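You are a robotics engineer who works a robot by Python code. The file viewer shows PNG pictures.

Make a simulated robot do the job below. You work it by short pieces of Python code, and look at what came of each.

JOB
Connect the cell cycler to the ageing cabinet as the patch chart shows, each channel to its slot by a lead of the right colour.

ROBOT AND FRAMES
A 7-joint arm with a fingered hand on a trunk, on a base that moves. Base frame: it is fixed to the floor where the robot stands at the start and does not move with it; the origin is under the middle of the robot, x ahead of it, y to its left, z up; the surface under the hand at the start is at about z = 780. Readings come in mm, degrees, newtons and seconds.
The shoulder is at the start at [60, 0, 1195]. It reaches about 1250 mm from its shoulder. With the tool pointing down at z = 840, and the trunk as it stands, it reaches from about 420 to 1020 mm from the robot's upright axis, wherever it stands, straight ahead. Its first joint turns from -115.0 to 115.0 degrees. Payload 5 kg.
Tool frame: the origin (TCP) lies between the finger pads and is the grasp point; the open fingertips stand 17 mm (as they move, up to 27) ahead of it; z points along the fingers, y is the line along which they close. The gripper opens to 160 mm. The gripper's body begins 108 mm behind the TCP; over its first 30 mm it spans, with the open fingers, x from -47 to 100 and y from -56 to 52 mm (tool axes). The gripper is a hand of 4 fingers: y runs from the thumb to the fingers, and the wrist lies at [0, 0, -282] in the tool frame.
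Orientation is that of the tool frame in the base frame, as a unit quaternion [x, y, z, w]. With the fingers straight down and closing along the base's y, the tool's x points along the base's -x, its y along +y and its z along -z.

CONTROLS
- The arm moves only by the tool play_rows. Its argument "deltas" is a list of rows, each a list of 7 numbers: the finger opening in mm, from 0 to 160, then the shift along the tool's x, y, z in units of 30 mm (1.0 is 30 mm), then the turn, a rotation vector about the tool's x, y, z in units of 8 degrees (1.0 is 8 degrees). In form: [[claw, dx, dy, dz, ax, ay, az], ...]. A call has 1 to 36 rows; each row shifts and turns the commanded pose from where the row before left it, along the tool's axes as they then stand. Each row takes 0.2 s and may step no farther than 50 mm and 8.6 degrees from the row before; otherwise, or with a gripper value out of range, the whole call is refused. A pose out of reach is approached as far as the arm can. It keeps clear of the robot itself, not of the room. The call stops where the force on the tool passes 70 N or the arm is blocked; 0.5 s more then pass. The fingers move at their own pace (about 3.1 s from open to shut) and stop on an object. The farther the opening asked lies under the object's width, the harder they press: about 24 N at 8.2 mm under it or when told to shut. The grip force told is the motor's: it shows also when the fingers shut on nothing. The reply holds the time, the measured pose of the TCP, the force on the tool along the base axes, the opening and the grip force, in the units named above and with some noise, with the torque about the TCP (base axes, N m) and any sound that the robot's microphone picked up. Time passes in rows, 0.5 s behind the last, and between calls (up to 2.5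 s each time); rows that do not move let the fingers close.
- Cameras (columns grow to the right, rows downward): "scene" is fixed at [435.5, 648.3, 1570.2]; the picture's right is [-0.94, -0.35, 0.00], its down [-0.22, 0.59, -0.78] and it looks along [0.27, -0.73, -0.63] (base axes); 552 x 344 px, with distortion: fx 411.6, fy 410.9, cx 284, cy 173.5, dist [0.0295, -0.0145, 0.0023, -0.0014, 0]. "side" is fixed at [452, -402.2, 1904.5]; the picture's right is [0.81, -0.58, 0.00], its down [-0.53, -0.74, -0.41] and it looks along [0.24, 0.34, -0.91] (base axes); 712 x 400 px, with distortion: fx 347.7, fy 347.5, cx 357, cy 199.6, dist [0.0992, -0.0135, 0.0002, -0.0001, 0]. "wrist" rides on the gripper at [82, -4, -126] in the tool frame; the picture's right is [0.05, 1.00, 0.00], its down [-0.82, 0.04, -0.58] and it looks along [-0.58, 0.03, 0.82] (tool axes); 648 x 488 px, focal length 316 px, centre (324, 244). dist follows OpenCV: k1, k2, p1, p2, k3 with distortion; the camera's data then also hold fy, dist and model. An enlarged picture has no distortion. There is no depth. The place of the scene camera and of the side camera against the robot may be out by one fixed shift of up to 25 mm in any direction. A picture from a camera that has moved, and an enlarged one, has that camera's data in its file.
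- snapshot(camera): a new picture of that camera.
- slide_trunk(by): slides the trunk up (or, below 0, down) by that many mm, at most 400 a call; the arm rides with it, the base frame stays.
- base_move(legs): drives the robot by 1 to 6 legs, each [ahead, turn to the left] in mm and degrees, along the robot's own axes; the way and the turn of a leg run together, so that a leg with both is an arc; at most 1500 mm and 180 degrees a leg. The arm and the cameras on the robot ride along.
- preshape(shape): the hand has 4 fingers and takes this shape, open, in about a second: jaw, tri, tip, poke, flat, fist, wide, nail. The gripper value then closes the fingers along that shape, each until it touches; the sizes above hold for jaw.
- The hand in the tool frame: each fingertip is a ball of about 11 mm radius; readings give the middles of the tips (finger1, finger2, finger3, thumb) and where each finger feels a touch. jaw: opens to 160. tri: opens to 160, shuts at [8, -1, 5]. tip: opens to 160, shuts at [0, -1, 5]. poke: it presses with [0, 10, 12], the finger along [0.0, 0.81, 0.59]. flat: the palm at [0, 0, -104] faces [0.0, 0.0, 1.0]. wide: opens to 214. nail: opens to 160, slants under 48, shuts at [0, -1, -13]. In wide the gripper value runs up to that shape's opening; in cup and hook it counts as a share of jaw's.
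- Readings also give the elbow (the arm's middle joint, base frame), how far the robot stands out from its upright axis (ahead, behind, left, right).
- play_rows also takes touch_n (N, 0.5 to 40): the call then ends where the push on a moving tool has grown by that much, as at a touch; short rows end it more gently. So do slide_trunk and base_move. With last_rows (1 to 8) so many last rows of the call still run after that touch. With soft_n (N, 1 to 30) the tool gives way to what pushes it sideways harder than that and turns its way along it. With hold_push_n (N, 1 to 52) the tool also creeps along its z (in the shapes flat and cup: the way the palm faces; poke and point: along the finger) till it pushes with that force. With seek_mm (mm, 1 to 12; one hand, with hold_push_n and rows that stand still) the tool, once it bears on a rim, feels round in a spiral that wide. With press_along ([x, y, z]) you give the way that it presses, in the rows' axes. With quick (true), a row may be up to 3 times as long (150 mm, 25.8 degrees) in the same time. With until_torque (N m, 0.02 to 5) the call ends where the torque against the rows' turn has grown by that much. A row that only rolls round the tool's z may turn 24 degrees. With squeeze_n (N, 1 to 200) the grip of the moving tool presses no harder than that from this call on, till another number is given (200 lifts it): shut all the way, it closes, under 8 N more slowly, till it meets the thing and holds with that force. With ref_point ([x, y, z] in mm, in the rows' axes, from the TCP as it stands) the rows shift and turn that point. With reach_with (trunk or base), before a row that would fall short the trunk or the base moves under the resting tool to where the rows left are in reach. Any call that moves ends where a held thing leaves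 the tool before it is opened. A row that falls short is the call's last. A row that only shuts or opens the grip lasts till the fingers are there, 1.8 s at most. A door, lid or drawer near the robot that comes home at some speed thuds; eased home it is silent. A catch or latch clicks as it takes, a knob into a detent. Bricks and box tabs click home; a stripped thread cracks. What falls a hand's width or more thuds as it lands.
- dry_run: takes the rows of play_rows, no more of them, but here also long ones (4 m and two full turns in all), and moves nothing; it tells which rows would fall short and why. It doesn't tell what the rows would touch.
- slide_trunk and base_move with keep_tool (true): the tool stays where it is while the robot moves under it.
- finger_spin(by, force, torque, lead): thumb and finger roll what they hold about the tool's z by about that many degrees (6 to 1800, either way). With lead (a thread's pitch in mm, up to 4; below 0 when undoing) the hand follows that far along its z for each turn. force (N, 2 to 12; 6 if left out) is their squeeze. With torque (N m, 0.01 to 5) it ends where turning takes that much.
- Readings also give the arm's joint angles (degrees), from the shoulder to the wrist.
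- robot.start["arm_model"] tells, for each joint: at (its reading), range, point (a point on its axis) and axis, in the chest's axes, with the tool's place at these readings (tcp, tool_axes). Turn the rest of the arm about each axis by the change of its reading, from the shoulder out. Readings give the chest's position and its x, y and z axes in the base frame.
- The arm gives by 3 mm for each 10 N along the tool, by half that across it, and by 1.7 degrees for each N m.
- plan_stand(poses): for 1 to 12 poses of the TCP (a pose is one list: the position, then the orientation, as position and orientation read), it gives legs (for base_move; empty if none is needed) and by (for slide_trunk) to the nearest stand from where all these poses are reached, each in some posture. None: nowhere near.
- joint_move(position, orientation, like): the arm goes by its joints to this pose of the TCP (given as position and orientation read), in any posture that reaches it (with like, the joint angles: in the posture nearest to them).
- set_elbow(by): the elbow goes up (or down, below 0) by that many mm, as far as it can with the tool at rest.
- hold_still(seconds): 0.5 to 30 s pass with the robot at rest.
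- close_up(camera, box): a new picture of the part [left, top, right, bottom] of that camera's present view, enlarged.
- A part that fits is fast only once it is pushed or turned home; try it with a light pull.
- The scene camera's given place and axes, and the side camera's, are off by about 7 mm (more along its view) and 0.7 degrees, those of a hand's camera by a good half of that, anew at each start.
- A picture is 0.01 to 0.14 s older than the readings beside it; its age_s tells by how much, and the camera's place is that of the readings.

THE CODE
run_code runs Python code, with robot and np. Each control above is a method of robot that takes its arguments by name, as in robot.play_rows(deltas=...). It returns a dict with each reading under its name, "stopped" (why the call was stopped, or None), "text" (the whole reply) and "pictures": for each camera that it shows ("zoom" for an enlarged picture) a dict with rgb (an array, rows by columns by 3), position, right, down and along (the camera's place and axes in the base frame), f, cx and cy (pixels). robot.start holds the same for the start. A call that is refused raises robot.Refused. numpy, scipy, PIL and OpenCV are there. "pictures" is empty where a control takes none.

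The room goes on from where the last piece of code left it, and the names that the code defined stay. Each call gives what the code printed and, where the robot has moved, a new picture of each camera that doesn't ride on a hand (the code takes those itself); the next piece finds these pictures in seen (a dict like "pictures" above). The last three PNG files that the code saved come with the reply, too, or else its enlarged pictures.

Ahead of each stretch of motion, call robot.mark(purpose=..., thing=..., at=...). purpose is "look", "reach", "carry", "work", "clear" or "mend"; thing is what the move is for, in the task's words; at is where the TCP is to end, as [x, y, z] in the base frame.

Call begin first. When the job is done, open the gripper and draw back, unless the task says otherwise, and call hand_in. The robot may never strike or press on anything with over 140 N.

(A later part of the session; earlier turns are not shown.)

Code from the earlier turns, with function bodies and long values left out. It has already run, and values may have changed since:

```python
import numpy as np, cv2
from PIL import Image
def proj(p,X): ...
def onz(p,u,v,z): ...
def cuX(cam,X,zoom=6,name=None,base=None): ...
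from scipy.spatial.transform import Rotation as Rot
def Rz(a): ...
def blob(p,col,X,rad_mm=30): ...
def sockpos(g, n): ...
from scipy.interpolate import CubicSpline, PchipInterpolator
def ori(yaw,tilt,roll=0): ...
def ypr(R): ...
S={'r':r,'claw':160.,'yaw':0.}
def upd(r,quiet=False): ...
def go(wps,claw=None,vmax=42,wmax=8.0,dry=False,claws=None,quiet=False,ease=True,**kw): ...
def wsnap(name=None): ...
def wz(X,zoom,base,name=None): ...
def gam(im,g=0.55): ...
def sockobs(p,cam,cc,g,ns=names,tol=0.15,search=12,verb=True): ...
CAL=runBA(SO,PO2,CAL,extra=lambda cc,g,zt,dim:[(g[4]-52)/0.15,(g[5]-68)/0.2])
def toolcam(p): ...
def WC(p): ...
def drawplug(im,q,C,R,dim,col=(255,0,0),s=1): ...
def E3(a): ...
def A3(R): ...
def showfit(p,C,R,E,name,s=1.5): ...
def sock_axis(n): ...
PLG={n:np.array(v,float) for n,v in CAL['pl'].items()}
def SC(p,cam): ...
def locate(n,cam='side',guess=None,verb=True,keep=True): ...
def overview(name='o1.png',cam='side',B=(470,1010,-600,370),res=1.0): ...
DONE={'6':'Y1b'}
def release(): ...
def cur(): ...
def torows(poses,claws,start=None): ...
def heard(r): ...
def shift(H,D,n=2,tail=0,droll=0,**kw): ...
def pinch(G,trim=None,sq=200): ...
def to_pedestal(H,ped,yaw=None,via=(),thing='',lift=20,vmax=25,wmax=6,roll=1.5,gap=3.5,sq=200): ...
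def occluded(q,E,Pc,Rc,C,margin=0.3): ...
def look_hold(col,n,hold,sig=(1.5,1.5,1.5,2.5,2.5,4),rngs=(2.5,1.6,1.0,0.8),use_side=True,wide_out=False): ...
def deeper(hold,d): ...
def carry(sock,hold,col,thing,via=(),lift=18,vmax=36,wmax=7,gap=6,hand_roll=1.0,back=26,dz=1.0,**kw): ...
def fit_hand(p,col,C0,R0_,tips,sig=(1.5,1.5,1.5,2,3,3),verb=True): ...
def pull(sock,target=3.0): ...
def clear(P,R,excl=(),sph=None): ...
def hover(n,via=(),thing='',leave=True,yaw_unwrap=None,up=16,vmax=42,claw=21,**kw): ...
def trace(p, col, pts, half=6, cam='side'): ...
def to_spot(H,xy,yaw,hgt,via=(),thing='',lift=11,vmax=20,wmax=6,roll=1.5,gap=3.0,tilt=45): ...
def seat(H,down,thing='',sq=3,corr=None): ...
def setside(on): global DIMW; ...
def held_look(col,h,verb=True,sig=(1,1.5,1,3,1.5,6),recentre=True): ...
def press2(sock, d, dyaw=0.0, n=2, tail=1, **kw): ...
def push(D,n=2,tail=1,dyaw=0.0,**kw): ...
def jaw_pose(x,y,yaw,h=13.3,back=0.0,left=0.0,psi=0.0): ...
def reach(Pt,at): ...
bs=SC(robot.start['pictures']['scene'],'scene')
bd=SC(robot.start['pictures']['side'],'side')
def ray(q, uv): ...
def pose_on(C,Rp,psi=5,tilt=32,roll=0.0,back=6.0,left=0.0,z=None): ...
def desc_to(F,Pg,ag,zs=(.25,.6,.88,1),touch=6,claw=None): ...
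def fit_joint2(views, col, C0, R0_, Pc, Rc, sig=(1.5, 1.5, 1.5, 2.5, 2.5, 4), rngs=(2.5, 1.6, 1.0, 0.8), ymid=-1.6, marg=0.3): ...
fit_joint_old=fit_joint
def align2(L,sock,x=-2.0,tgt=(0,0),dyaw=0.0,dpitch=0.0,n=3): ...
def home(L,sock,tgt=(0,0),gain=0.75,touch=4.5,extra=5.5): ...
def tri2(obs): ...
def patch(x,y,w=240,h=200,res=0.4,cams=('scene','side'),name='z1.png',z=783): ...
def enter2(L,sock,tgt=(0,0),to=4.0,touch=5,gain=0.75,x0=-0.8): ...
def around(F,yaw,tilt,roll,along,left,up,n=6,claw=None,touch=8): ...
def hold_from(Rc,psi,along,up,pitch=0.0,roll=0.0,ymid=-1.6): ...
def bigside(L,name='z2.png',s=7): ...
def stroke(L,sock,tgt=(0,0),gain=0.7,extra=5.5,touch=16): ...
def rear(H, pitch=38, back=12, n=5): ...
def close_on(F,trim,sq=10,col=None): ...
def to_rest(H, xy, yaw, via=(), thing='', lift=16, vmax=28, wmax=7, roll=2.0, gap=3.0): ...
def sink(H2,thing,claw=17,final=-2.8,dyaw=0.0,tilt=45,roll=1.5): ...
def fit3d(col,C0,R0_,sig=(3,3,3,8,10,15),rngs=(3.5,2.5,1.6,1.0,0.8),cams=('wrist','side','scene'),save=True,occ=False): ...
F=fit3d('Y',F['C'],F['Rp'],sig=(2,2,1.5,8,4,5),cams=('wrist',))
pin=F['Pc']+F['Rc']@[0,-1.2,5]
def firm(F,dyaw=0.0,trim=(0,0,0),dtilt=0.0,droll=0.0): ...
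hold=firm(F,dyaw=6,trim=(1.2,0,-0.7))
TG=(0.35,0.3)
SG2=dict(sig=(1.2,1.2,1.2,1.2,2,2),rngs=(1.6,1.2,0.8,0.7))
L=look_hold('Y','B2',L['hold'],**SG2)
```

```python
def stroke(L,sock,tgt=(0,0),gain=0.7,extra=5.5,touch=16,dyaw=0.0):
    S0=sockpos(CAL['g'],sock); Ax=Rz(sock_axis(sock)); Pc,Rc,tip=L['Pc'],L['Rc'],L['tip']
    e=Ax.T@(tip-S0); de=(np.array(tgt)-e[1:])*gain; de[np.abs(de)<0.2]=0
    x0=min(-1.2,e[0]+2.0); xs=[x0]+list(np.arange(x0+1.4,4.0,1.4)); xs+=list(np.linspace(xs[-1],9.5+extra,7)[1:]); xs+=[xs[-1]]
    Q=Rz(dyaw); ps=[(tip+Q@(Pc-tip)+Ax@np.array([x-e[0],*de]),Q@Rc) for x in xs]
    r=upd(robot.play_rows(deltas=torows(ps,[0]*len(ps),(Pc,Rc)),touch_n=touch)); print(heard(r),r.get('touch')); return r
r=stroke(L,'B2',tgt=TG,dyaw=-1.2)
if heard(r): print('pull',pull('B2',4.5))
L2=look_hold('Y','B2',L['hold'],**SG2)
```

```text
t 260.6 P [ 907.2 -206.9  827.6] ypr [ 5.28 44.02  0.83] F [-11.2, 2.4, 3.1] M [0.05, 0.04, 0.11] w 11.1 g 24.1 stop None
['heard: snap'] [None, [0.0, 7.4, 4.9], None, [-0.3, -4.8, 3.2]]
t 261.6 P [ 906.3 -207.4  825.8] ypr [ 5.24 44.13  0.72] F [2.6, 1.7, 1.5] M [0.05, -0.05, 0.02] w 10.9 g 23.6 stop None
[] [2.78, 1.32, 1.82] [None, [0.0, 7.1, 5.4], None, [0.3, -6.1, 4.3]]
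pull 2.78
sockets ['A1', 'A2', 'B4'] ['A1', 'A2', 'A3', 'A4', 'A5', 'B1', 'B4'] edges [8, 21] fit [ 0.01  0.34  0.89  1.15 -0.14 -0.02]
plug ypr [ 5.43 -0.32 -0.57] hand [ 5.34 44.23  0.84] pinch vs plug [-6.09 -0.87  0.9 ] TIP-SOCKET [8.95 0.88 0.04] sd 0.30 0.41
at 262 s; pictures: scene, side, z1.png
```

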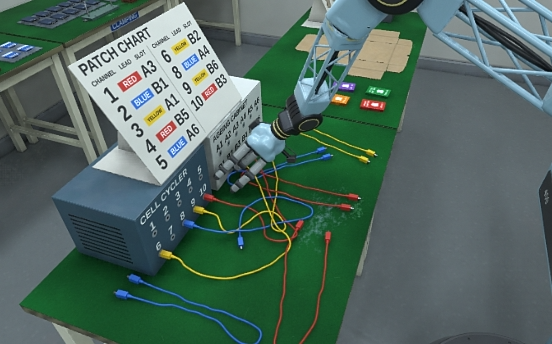

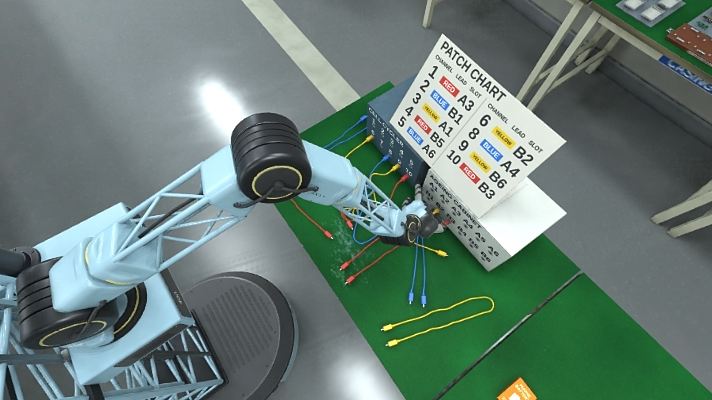

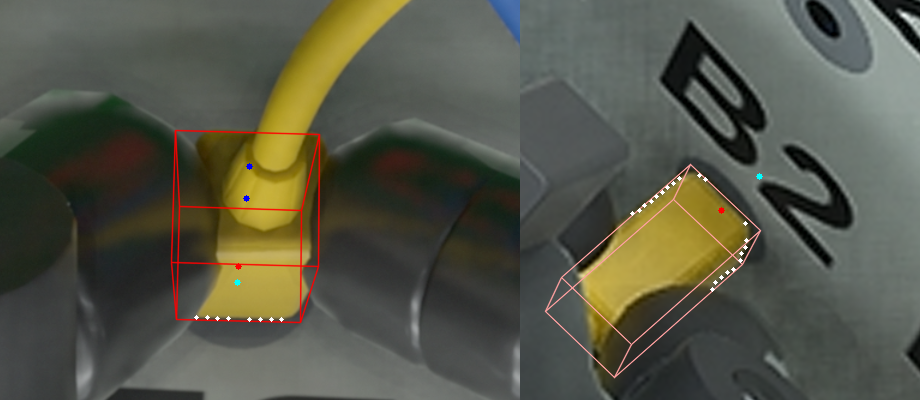

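```python
release(); DONE['B2']='Y1a'; PLG.pop('Y1a',None)
def seated(sock,cams=('side','scene'),show=False):
    col=DONE[sock][0]; S0=sockpos(CAL['g'],sock); R0_=Rz(sock_axis(sock)); C0=S0-R0_[:,0]*13.4; views=[]; ims=[]; ps=[]
    for cam in cams:
        p=cuX(cam,S0+[-10,0,10],6,base=bd if cam=='side' else bs); q=SC(p,cam)
        ss=sockobs(p,cam,CAL['cc'],CAL['g'],search=3,verb=False,tol=0.2)
        if ss:
            dd=np.median([uv-proj(q,sockpos(CAL['g'],m)) for _,m,_,uv in ss],0); q['cx']+=dd[0]; q['cy']+=dd[1]
        views.append((q,CAL['dim'],0.45)); ps.append(p)
    P,R,a=cur()
    C,Rp,Es,v,sd=fit_joint_old(views,col,C0,R0_,P+[0,0,900],R,(2,0.8,0.8,4,4,8),(2.5,1.6,1.0,0.8))
    face=C+Rp[:,0]*13.15
    print(sock,'face-socket',R0_.T@(face-S0),'ypr',A3(Rp),'edges',[len(E) for E in Es])
    for p,(q,_,_),E in zip(ps,views,Es):
        im=cv2.resize(p['rgb'],None,fx=3,fy=3,interpolation=cv2.INTER_CUBIC)
        if show:
            drawplug(im,q,C,Rp,CAL['dim'],col=(255,255,255),s=3)
        u,v_=(proj(q,C)*3).astype(int); u=min(max(u,130),im.shape[1]-130); v_=min(max(v_,130),im.shape[0]-130); ims.append(im[v_-130:v_+130,u-130:u+130])
    return np.vstack(ims)
Image.fromarray(np.hstack([seated(s) for s in ['6','8','9','10','B3']])).save('z1.png')
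```

```text
t 263.5 P [ 906.3 -207.5  825.5] ypr [ 5.28 44.13  0.83] F [0.0, 0.7, 0.6] M [-0.01, 0.01, 0.02] w 20.8 g 0.0 stop None
6 face-socket [-1.35 -0.04 -0.37] ypr [ 2.68 -1.94  6.19] edges [56, 57]
8 face-socket [-1.22 -0.04 -0.19] ypr [ 1.27 -2.67 -0.76] edges [56, 56]
9 face-socket [-0.09 -0.08  0.09] ypr [1.97 0.32 3.97] edges [55, 57]
10 face-socket [-0.72  0.01 -0.11] ypr [ 1.44 -2.48 -1.97] edges [56, 56]
B3 face-socket [-0.6   0.46  0.02] ypr [ 0.93 -0.04  4.92] edges [34, 0]
at 264 s; pictures: scene, side, z1.png
```

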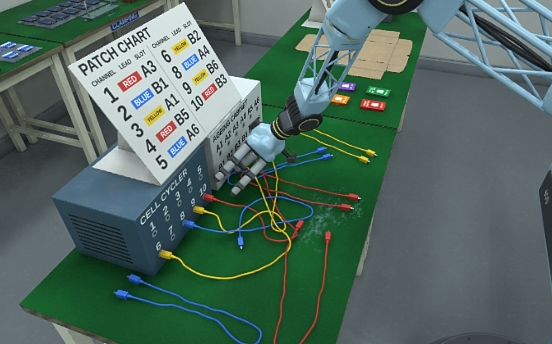

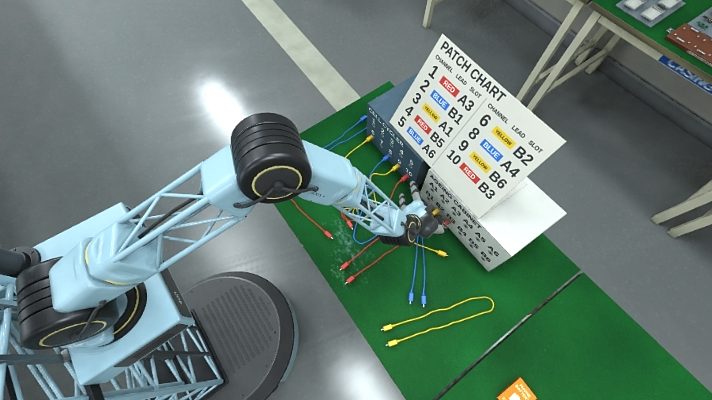

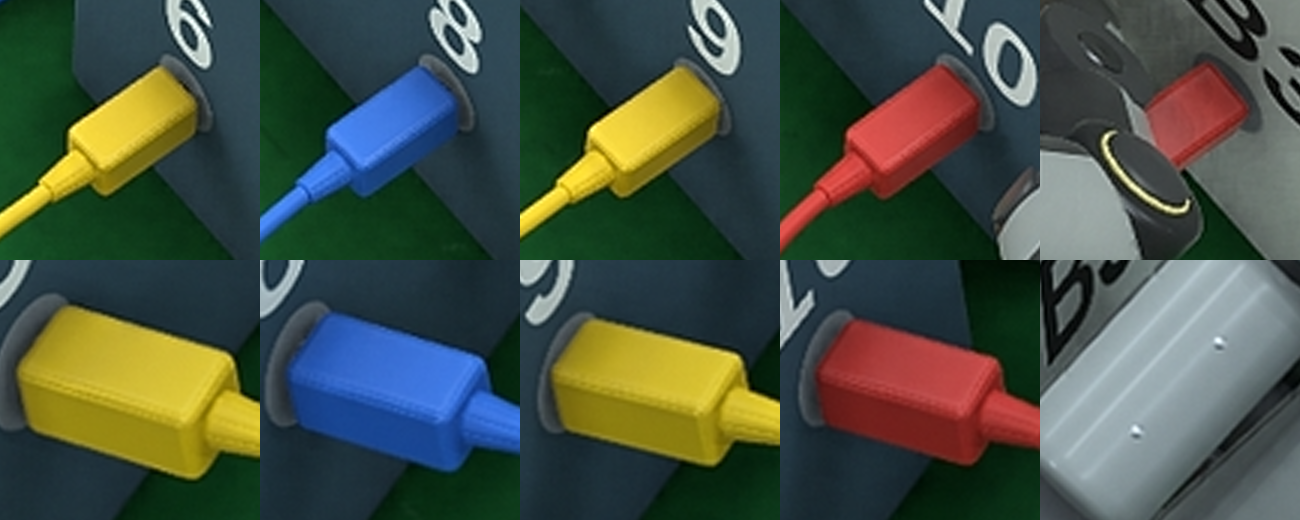

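```python
im1=overview('o1.png','side'); im2=overview('o2.png','scene')
for n in ['R1b','R3a','R3b','Y2a','Bl3a','Bl3b']: locate(n)
for n in ['Bl2a','R1a']: locate(n,cam='scene')
```

```text
R1b side [579.82 -49.35 -78.57] moved [ 0.   -0.01  0.21] n 54 res 0.18
R3a side [ 564.3  -170.46  185.83] moved [0.08 0.07 0.11] n 55 res 0.18
R3b side [ 554.02 -217.61  182.78] moved [ 0.09  0.02 -0.3 ] n 52 res 0.14
Y2a side [ 850.21 -323.88  -58.45] moved [ 0.02 -0.09 -0.14] n 58 res 0.25
Bl3a side [ 704.26 -402.16 -129.35] moved [-0.02  0.   -0.03] n 56 res 0.09
Bl3b side [ 677.65 -372.64 -136.05] moved [-0.    0.04 -0.  ] n 53 res 0.08
Bl2a scene [780.86  44.32 120.62] moved [0.06 0.13 0.16] n 50 res 0.06
R1a scene [660.89 -62.32 -94.85] moved [ 0.95 -1.99  2.33] n 52 res 0.17
at 264 s; pictures: o1.png, o2.png
```

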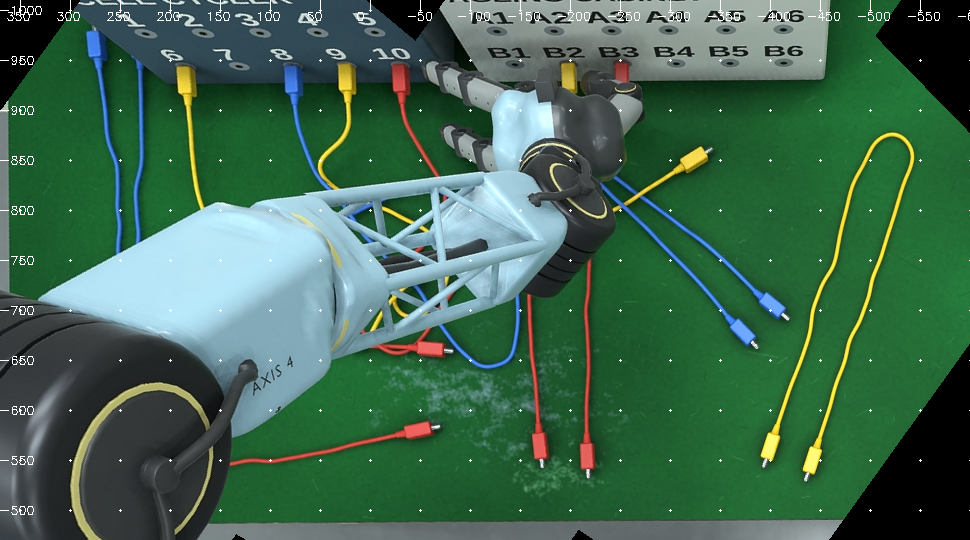

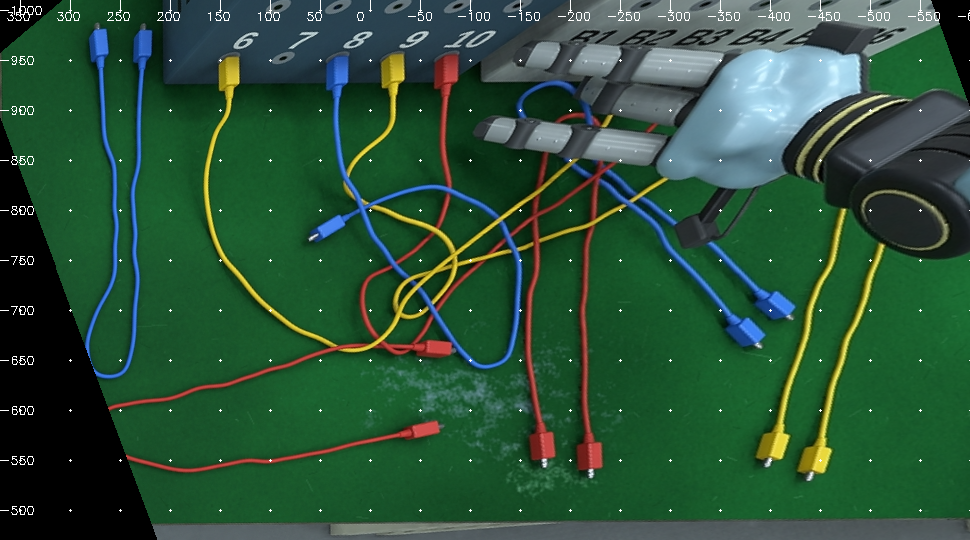

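```python
P,R,a=cur()
Pg,ag=jaw_pose(*PLG['Y2a'],back=2.5,left=0,psi=27); Pg=Pg+Rz(ag[0])@[0,-4,0]; print(Pg,ag)
w1=[[*(P+[-26,0,26]),*a],[845,-240,888,-3,38,0]]
print(go(w1,dry=True)[0][:25]); r=go(w1)
robot.mark(purpose='reach',thing='yellow lead Y2, plug lying by the cabinet',at=[float(x) for x in Pg])
r=upd(robot.preshape(shape='jaw')); S['claw']=160
P,R,a=cur()
K=np.array([[*P,*a],[826,-285,876,-18,20,0],[832,-318,850,-28,5,0],[*(Pg+[0,0,22]),*ag]]); sp=PchipInterpolator([0,0.4,0.75,1],K)
Q=sp(np.linspace(0,1,14)[1:]); ps=[(q[:3],ori(*q[3:])) for q in Q]
rows=torows(ps,[34]*len(ps),(P,R)); t_=robot.dry_run(deltas=rows)['text']; print(t_[:30])
if t_.startswith('every'):
    r=upd(robot.play_rows(deltas=rows)); S['claw']=34; print(r['fingertips'])
    F=fit3d('Y',[*PLG['Y2a'][:2],786.8],Rz(PLG['Y2a'][2]),sig=(2,2,1,3,1,1),cams=('wrist',)); wsnap('z2.png')
    pin=F['Pc']+F['Rc']@[0,-1.2,5]; print('pinch vs plug',F['Rp'].T@(pin-F['C']))
```

```text
[ 847.33 -324.31  799.94] [-31.45   0.     0.  ]
every row is in reach
fin
t 265.0 P [ 844.2 -240.7  888.9] ypr [-3.22 38.06  0.14] F [0.1, 0.6, -0.1] M [0.0, 0.0, 0.02] w 19.6 g 0.0 stop None
t 265.9 P [ 844.4 -240.4  889.1] ypr [-3.22 38.06  0.14] F [0.7, 0.0, 0.4] M [-0.01, -0.01, 0.03] w 160.1 g 0.0 stop None
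every row is in reach
fingerti
t 269.7 P [ 845.9 -324.   822. ] ypr [-31.32  -0.     0.  ] F [0.8, 0.2, 0.0] M [-0.04, -0.02, -0.01] w 32.2 g 0.0 stop None
[[30.0, 27.7, 6.3], [0.2, 27.3, 6.5], [-29.9, 26.6, 6.2], [0.0, -28.8, 4.0]]
C [ 849.48 -323.23  785.61] ypr [-57.92   0.5    0.72] edges [55] fit [-0.93 -0.28 -1.19  0.53  0.5   0.72]
pinch vs plug [-1.69 -5.75 29.36]
at 270 s; pictures: scene, side, z1.png, z2.png
```

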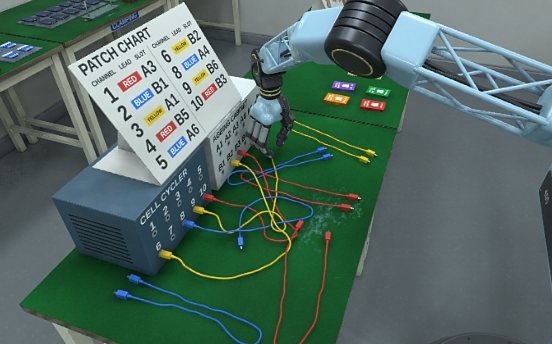

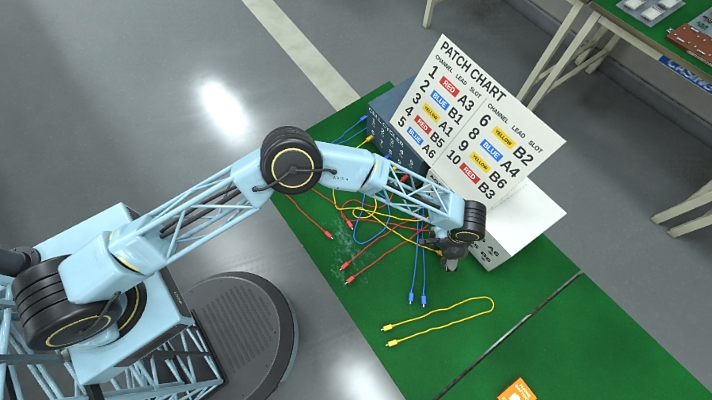

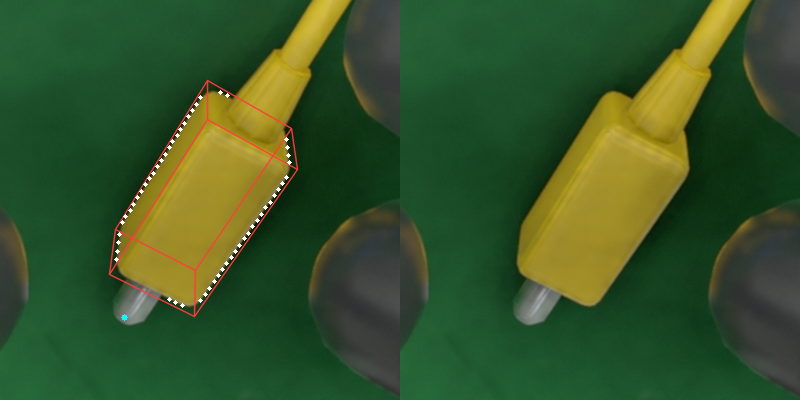

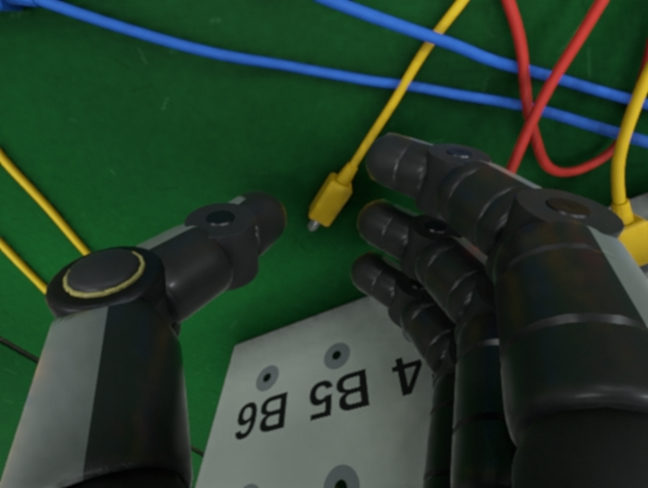

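```python
Pc,Rc=F['Pc'],F['Rc']; D=F['Rp']@np.array([0.5,3.0,0]); D[2]=799.2-Pc[2]; a=ypr(Rc)
ps=[(Pc+D*[min(1,z/0.5),min(1,z/0.5),z],ori(a[0]-3*z,0,0)) for z in (0.25,0.6,0.87,1)]
r=upd(robot.play_rows(deltas=torows(ps,[28,28,26,24],(Pc,Rc)),touch_n=6)); S['claw']=24; print(r['fingertips'],r.get('touch'))
P,R,a=cur(); R2=ori(a[0]-5,0,0)
r=upd(robot.play_rows(deltas=torows([(P,R2),(P,R2)],[14,3],(P,R)),squeeze_n=10)); S['claw']=3; print(r['fingertips'],r.get('touch'))
F=fit3d('Y',F['C']+Rz(a[0])@[0,-2,0],E3([-50,0,0]),sig=(2,3,1,8,2,6),cams=('wrist',))
pin=F['Pc']+F['Rc']@[0,-1.2,5]; print('pinch vs plug',F['Rp'].T@(pin-F['C']))
```

```text
t 271.2 P [ 849.7 -322.8  801.5] ypr [-34.19  -0.22  -0.07] F [0.3, -0.4, 0.1] M [-0.02, -0.01, -0.03] w 23.8 g 0.1 stop None
[[30.6, 22.5, 5.9], [0.1, 23.5, 5.5], [-29.7, 22.2, 6.2], [0.1, -24.0, 3.3]] None
t 272.9 P [ 850.2 -322.6  801.4] ypr [-39.01  -0.25   0.03] F [0.1, 1.4, 0.3] M [0.0, 0.01, -0.03] w 8.0 g 0.0 stop None
[[30.7, 9.7, 6.8], [-0.4, 17.0, 7.0], [-30.1, 9.3, 6.6], [0.5, -21.0, 3.7]] None
C [ 848.77 -325.82  786.67] ypr [-40.25  -1.02  -2.37] edges [53] fit [ 0.98 -0.28  1.05  9.75 -1.02 -2.37]
pinch vs plug [-2.62  0.48  9.1 ]
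at 273 s; pictures: scene, side, z1.png
```

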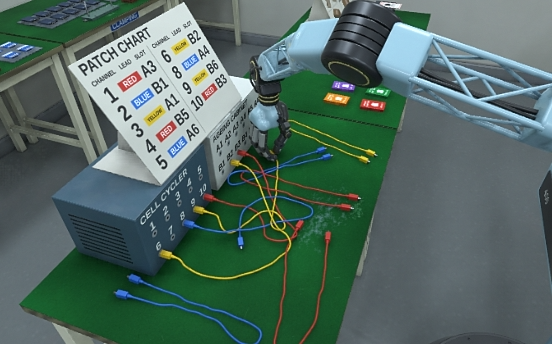

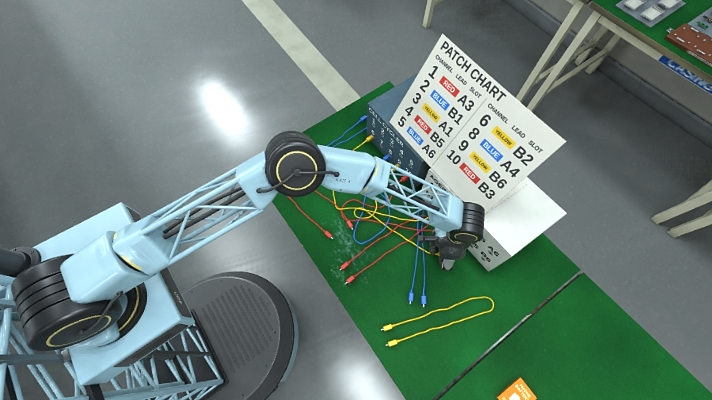

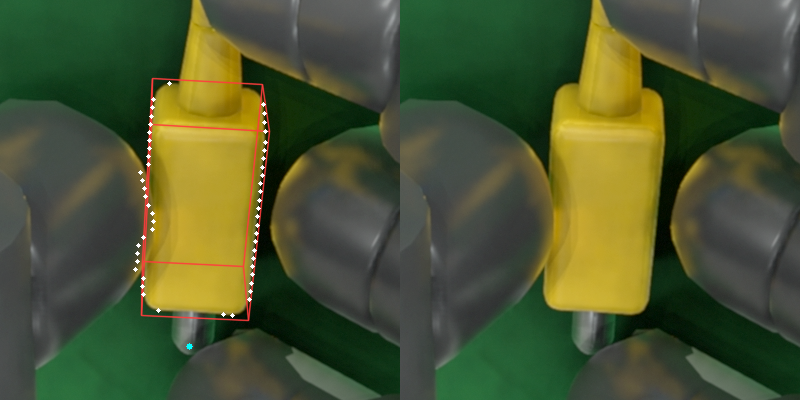

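```python
P,R,a=cur()
r=upd(robot.play_rows(deltas=torows([(P+[0,0,-2.2],R),(P+[0,0,-2.2],R)],[3,0],(P,R)),squeeze_n=12)); S['claw']=0; print(r['fingertips'],r.get('touch'))
h=F['hold']; H=held_look('Y',(h[0]+[0,0,-2.2],h[1])); Image.fromarray(np.hstack([H['im'],H['raw']])).save('z1.png')
```

```text
t 274.2 P [ 850.5 -322.8  800.8] ypr [-39.01  -0.15   0.07] F [-0.1, 1.1, 3.8] M [0.02, -0.05, -0.01] w 4.2 g 12.1 stop None
[[29.2, 3.2, 6.0], [0.3, 15.3, 5.6], [-30.1, 3.2, 4.9], [0.7, -15.8, 2.9]] [None, [-0.9, 6.7, 8.1], [-24.6, 0.8, 13.3], [-0.3, -6.3, 7.6]]
held: pinch vs plug [-1.82 -1.4   7.86] plug ypr [-35.84  -0.6   -7.81] psi -3.2 edge offsets thumb/finger 0.58 2.42 n 19
at 274 s; pictures: scene, side, z1.png
```

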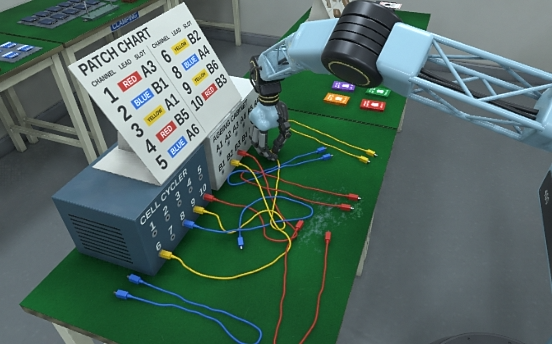

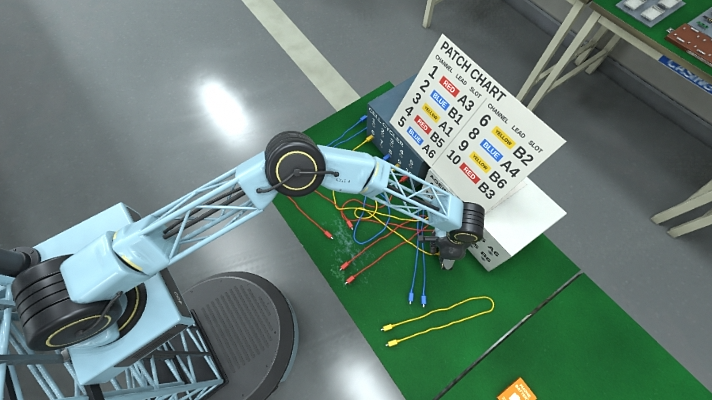

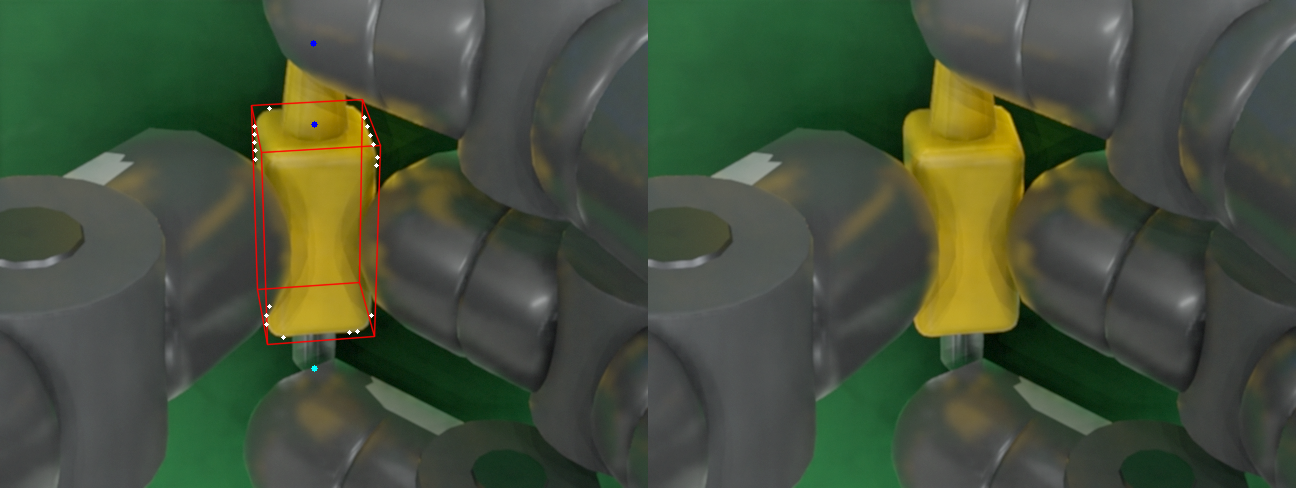

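```python
P,R,a=cur(); yawp=-103; Rt=ori(yawp-3,0,0); c=H['hold'][0]+H['hold'][1][:,0]*(-3.0)
Pt=np.array([*PLG['Bl3a'][:2],CAL['zt']+18.6+3.5])-Rt@c
w=[[*(P+[-3,-3,7]),a[0]-3,0,0],[805,-362,812,-66,0,0],[750,-392,821,-92,0,0],[*(Pt+[4,0,6]),yawp-2,0,0],[*Pt,yawp-3,0,0]]
txt,nr=go(w,dry=True,vmax=22,wmax=7); print(txt[:30],nr,Pt)
robot.mark(purpose='carry',thing='yellow plug onto a rest for a deeper grip',at=[float(x) for x in Pt])
r=go(w,vmax=22,wmax=7); print(r['fingertips'],r.get('touch'))
if not r['stopped']:
    H2=held_look('Y',H['hold'],recentre=False,sig=(1,1,1.5,3,4,4)); print(H2['C'])
    p2=cuX('side',H2['C'],6,base=bd); Image.fromarray(np.hstack([H2['im'],cv2.resize(p2['rgb'],(868,488),interpolation=cv2.INTER_CUBIC)])).save('z1.png'); wsnap('z2.png')
```

```text
every row is in reach
fingerti 12 [ 704.86 -403.5   816.22]
t 275.9 P [ 809.8 -359.   812.9] ypr [-62.67  -0.14  -0.22] F [0.2, 0.6, 0.0] M [0.04, 0.0, 0.0] w 0.2 g 12.1 stop stopped in row 6: the held thing left the tool; the commanded pose is now the measured one
[[30.3, 1.2, 4.3], [0.6, 10.5, 6.1], [-30.8, 0.5, 3.9], [-0.1, -8.7, 1.3]] None
at 276 s; pictures: scene, side
```

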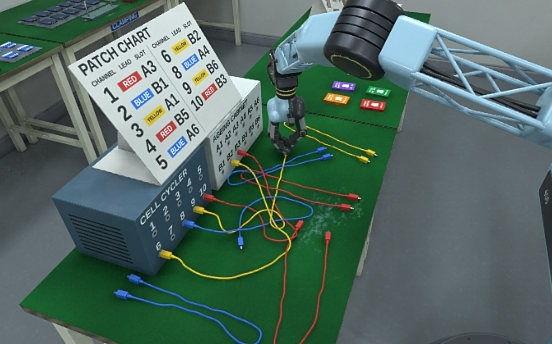

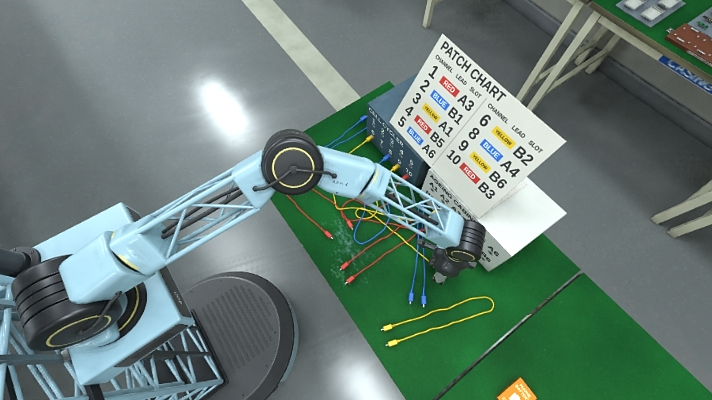

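```python
wp=wsnap('z2.png'); c=blob(WC(wp),'Y',[820,-350,786],22); X=onz(WC(wp),c[0],c[1],787.0); print(X)
F=fit3d('Y',X,Rz(-70),sig=(4,4,1,10,2,3),cams=('wrist',))
```

```text
[ 807.12 -354.78  787.  ]
C [ 808.97 -359.83  787.25] ypr [-75.74  -0.12  -0.07] edges [16] fit [ 5.38  0.01  0.25 -5.74 -0.12 -0.07]
at 276 s; pictures: z2.png, z1.png
```

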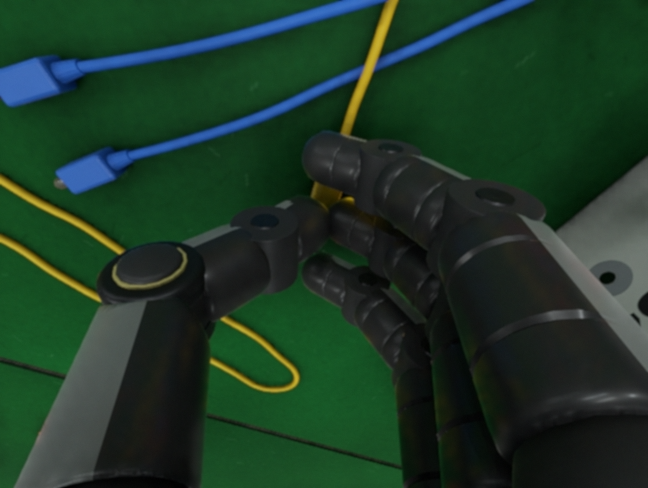

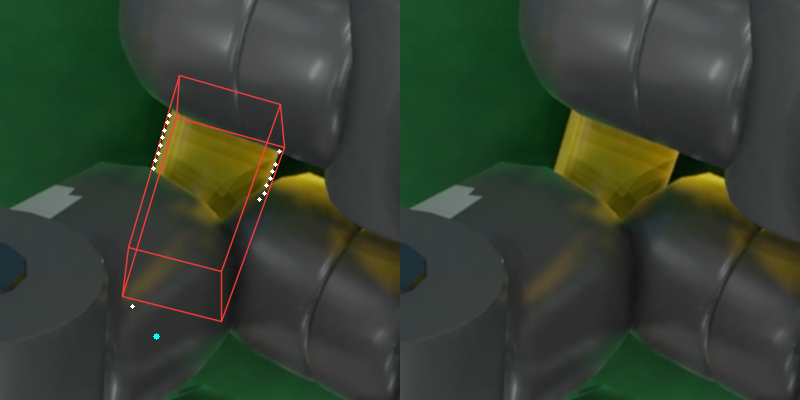

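```python
robot.mark(purpose='mend',thing='fallen yellow plug: pick it up again',at=[809.0,-360.0,799.0])
P,R,a=cur(); r=upd(robot.play_rows(deltas=torows([(P+[0,-1,-1],ori(-69,0,0)),(P+[-0.5,-2,-3],ori(-75,0,0))],[22,22],(P,R)))); S['claw']=22
F=fit3d('Y',F['C']+[0,2,0],F['Rp'],sig=(4,3,1,6,2,3),cams=('wrist',))
pin=F['Pc']+F['Rc']@[0,-1.2,5]; print('pinch vs plug',F['Rp'].T@(pin-F['C']))
def jaw_down(F,along=3.5,left=0.0,up=6.7,psi=0.0,n=3,touch=6):
    Pc,Rc=F['Pc'],F['Rc']; Rt=ori(A3(F['Rp'])[0]+psi,0,0); Pt=F['C']+F['Rp']@[along,left,up]-Rt@[0,-1.2,5]; D=Pt-Pc
    dR=Rot.from_matrix(Rt@Rc.T).as_rotvec(); ps=[(Pc+D*[min(1,2*z),min(1,2*z),z],Rot.from_rotvec(dR*min(1,2*z)).as_matrix()@Rc) for z in {2:(.6,1),3:(.4,.8,1),4:(.25,.6,.87,1)}[n]]
    r=upd(robot.play_rows(deltas=torows(ps,[S['claw']]*n,(Pc,Rc)),touch_n=touch)); print(r['fingertips'],r.get('touch'))
    F=fit3d(F['col'],F['C'],F['Rp'],sig=(2,2,1.5,3,2,3),cams=('wrist',))
    pin=F['Pc']+F['Rc']@[0,-1.2,5]; F['d']=F['Rp'].T@(pin-F['C']); print('pinch vs plug',F['d']); return F
F=jaw_down(F,up=6.2)
```

```text
t 276.8 P [ 808.9 -359.1  807.2] ypr [-75.21  -0.02  -0.16] F [0.4, -0.5, -0.8] M [-0.04, -0.01, 0.02] w 18.9 g 0.0 stop None
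C [ 807.73 -354.38  787.31] ypr [-75.16   0.31  -0.66] edges [46] fit [-3.65 -0.35  0.07  0.58  0.43 -0.59]
pinch vs plug [ 5.13 -2.18 14.21]
t 277.7 P [ 812.1 -357.7  800.2] ypr [-75.14   0.16  -0.02] F [0.5, -0.4, -0.5] M [0.02, -0.02, 0.01] w 20.9 g 0.1 stop None
[[29.8, 21.0, 6.7], [0.3, 22.4, 7.0], [-30.3, 21.9, 7.1], [0.2, -23.5, 3.9]] None
C [ 806.54 -350.32  787.03] ypr [-75.26   1.08  -0.16] edges [52] fit [-4.23 -0.11 -0.31 -0.09  0.77  0.5 ]
pinch vs plug [8.31 0.62 6.67]
at 278 s; pictures: scene, side, z1.png
```

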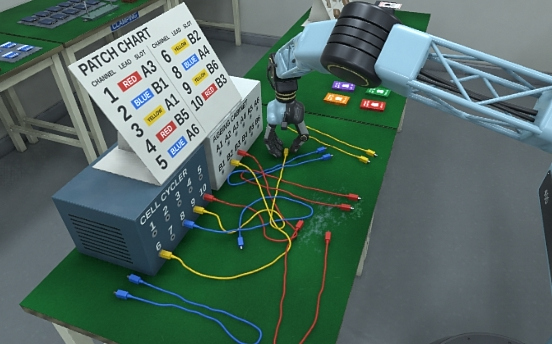

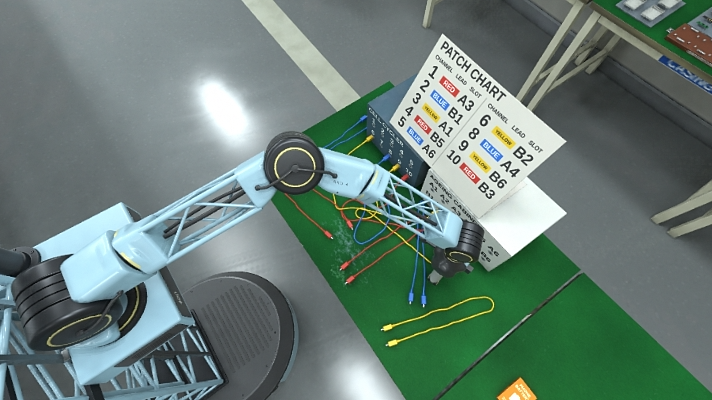

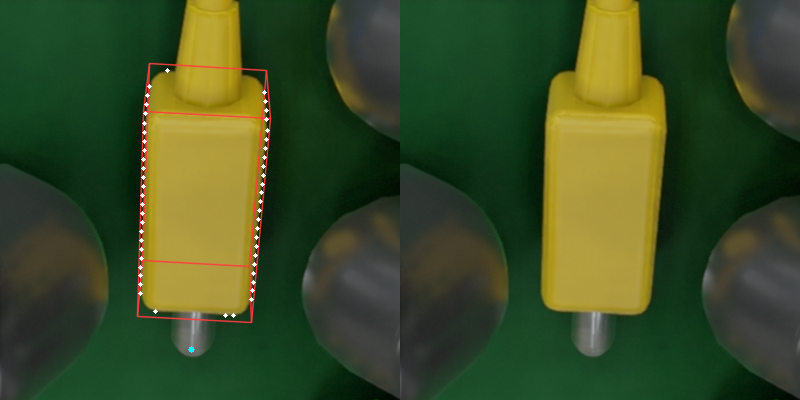

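```python
Pc,Rc=F['Pc'],F['Rc']; D=F['Rp']@np.array([-5.3,-0.4,-0.5])
r=upd(robot.play_rows(deltas=torows([(Pc+D,Rc),(Pc+D,Rc)],[19,4],(Pc,Rc)),squeeze_n=14)); S['claw']=4; print(r['fingertips'],r.get('touch'))
h=F['hold']; H=held_look('Y',(h[0]-Rc.T@D,h[1])); Image.fromarray(np.hstack([H['im'],H['raw']])).save('z1.png')
if r['grasp_force']>3 and np.mean(H['off'])<1.0:
    P,R,a=cur(); yawp=-103; Rt=ori(yawp-3,0,0); c=H['hold'][0]+H['hold'][1][:,0]*(-3.0)
    Pt=np.array([*PLG['Bl3a'][:2],CAL['zt']+18.6+3.5])-Rt@c
    w=[[*(P+[-2,-1,9]),a[0]-2,0,0],[752,-390,822,-94,0,0],[*(Pt+[4,0,6]),yawp-2,0,0],[*Pt,yawp-3,0,0]]
    txt,nr=go(w,dry=True,vmax=22,wmax=7); print(txt[:30],nr,Pt)
    robot.mark(purpose='carry',thing='yellow plug onto a rest for a deeper grip',at=[float(x) for x in Pt])
    r=go(w,vmax=22,wmax=7); print(r['fingertips'],r.get('touch'))
    if not r['stopped']:
        H2=held_look('Y',H['hold'],recentre=False,sig=(1,1,1.5,3,4,4)); print(H2['C'])
        p2=cuX('side',H2['C'],6,base=bd); Image.fromarray(np.hstack([H2['im'],cv2.resize(p2['rgb'],(868,488),interpolation=cv2.INTER_CUBIC)])).save('z3.png'); wsnap('z2.png')
```

```text
t 279.2 P [ 808.6 -352.7  800.2] ypr [-75.14   0.18   0.14] F [-0.2, 0.4, -0.8] M [0.02, 0.01, 0.02] w 11.3 g 13.8 stop None
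[[29.9, 9.8, 4.0], [0.4, 17.0, 6.8], [-29.8, 10.0, 4.2], [0.6, -13.7, 1.6]] [None, [-0.6, 9.6, 5.5], None, [-0.2, -3.9, 4.4]]
held: pinch vs plug [ 2.06 -0.97  5.3 ] plug ypr [-73.37   0.98  -1.02] psi -1.7 edge offsets thumb/finger -1.19 -0.92 n 17
every row is in reach
fingerti 8 [ 703.29 -407.3   813.44]
t 281.3 P [ 703.  -409.8  815.4] ypr [-105.85   -0.      0.  ] F [0.4, 0.0, -1.2] M [-0.02, -0.02, -0.02] w 8.8 g 14.3 stop None
[[29.8, 8.0, 4.1], [-0.6, 17.9, 7.4], [-29.9, 8.2, 4.5], [-0.2, -12.5, 1.9]] [None, [-0.6, 9.8, 7.2], None, [-1.0, -3.1, 4.4]]
held: pinch vs plug [ 2.2  -1.77  4.88] plug ypr [-104.57    2.3    -1.06] psi -1.3 edge offsets thumb/finger -1.61 -1.35 n 16
[ 704.28 -407.05  802.23]
at 282 s; pictures: scene, side, z1.png, z3.png, z2.png
```

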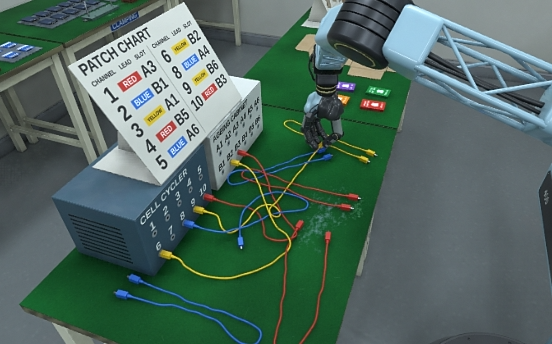

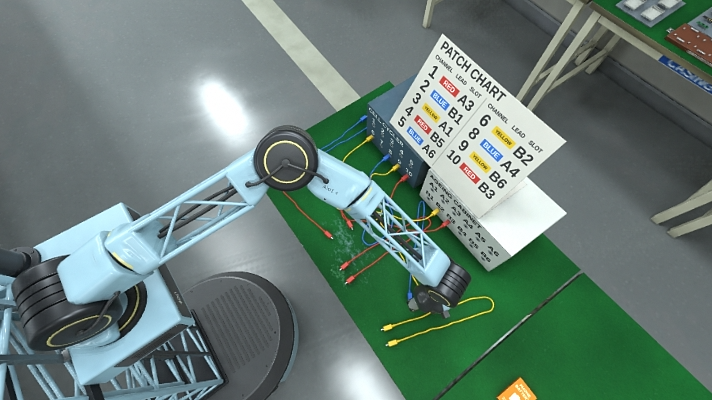

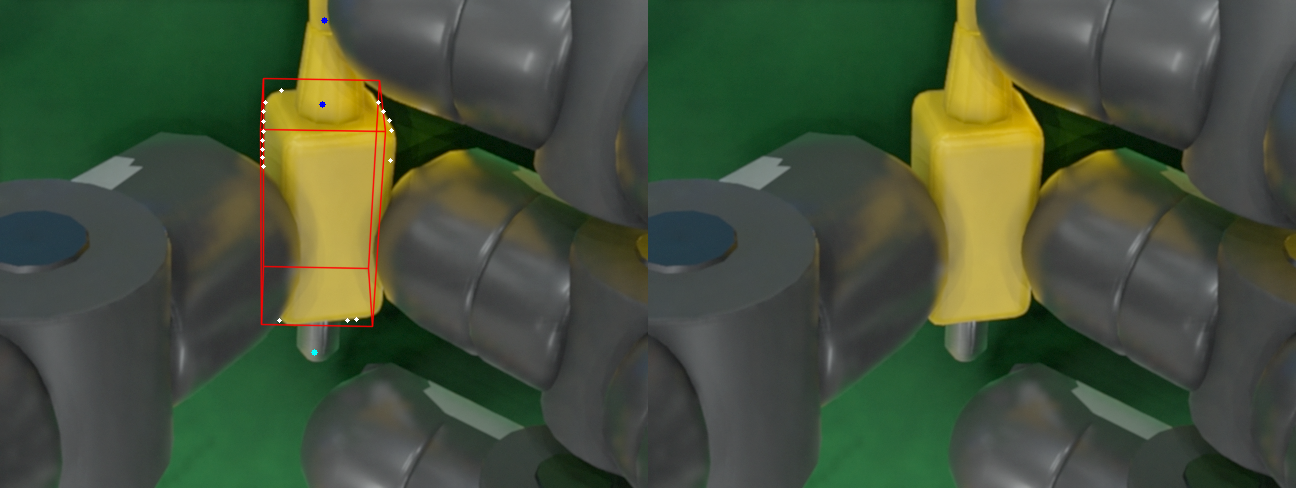

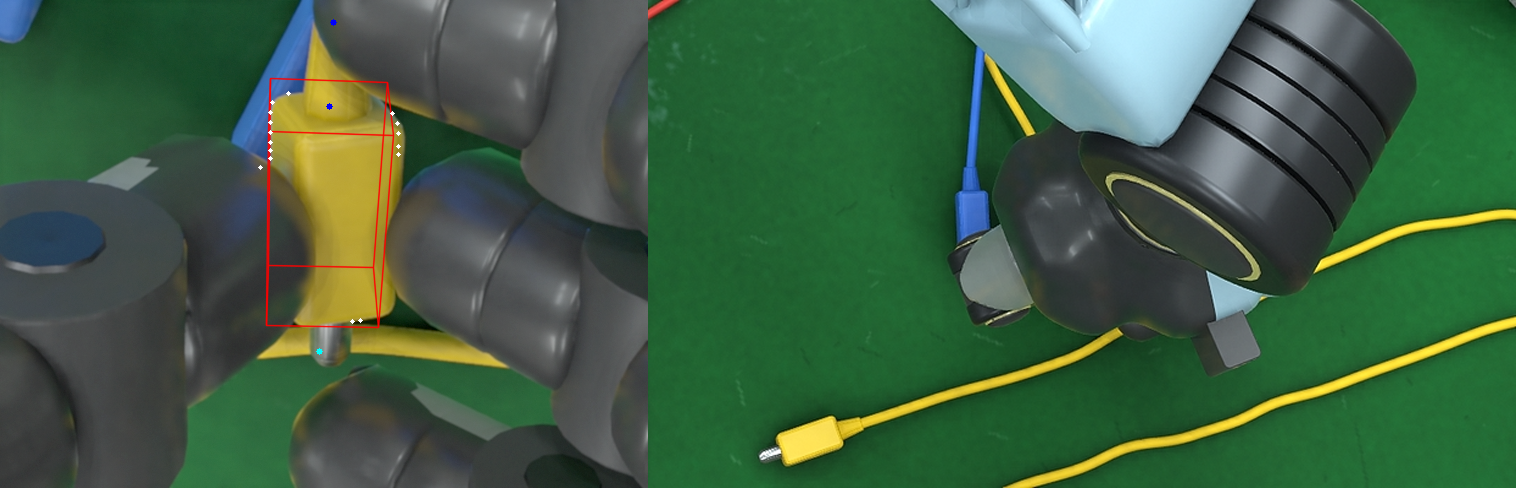

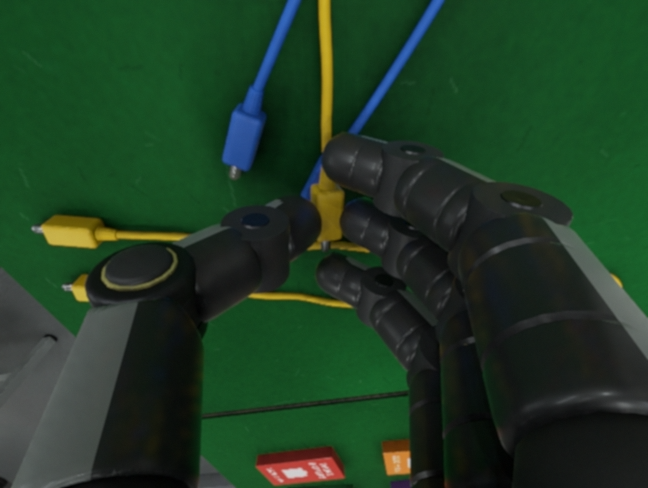

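```python
P,R,a=cur(); D=np.array([-2.6,2.2,-3.4])
r=upd(robot.play_rows(deltas=torows([(P+D*[1,1,.4],R),(P+D,R),(P+D+[0,0,-0.4],R)],[4,4,26],(P,R)))); S['claw']=26; print(r['fingertips'],r.get('touch'))
F=fit3d('Y',H2['C']+D,E3([-104.5,0,0]),sig=(3,3,1.5,8,4,6),cams=('wrist',))
```

```text
t 283.0 P [ 701.3 -405.6  809.1] ypr [-105.85   -0.      0.  ] F [0.5, -0.4, 0.0] M [0.02, -0.01, -0.05] w 26.3 g 0.0 stop None
[[30.0, 23.7, 5.9], [-0.3, 24.3, 5.8], [-29.7, 22.7, 6.1], [0.0, -25.8, 4.2]] None
C [ 702.91 -404.12  800.43] ypr [-101.18   -1.79   -0.06] edges [52] fit [-1.02  1.01  1.6   3.32 -1.79 -0.06]
at 283 s; pictures: scene, side, z1.png
```

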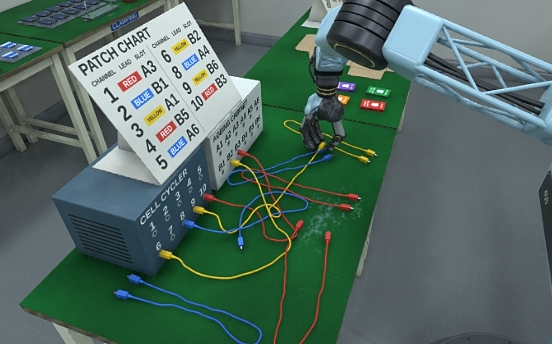

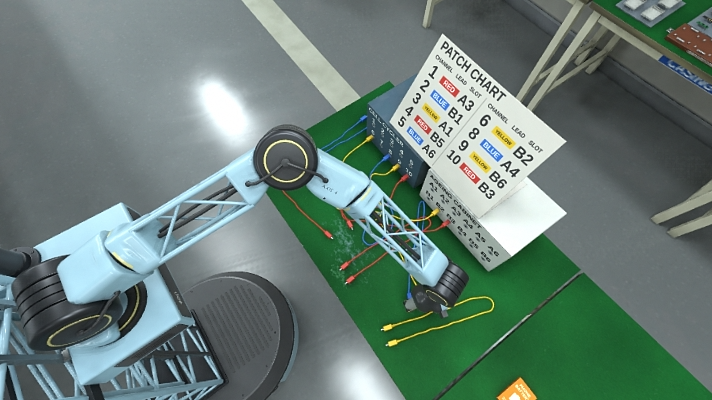

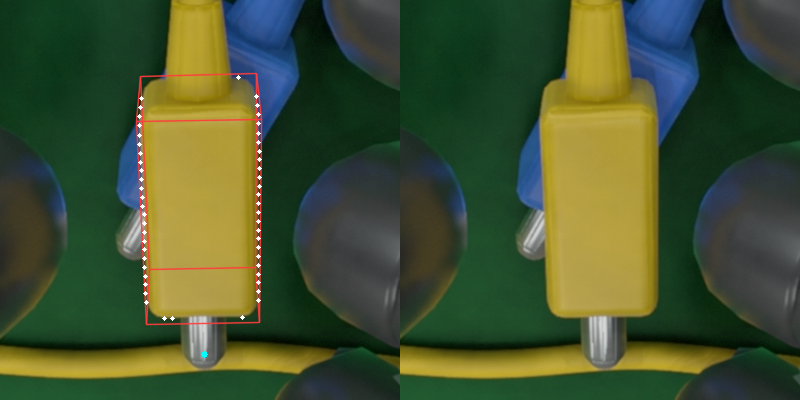

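```python
print(cur())
im=overview('o1.png','side'); im=overview('o2.png','scene')
F0=F
F=fit3d('Y',F['C'],F['Rp'],sig=(2,2,1.5,8,4,5),cams=('wrist',))
```

```text
(array([ 701.3, -405.6,  809.1]), array([[ 0.27,  0.96,  0.  ],
       [ 0.96, -0.27,  0.  ],
       [ 0.  ,  0.  , -1.  ]]), array([-105.85,   -0.  ,    0.  ]))
C [ 702.97 -403.88  800.73] ypr [-101.18   -2.62   -0.03] edges [52] fit [-0.24  0.01  0.31  0.   -0.84  0.03]
at 283 s; pictures: o1.png, o2.png, z1.png
```

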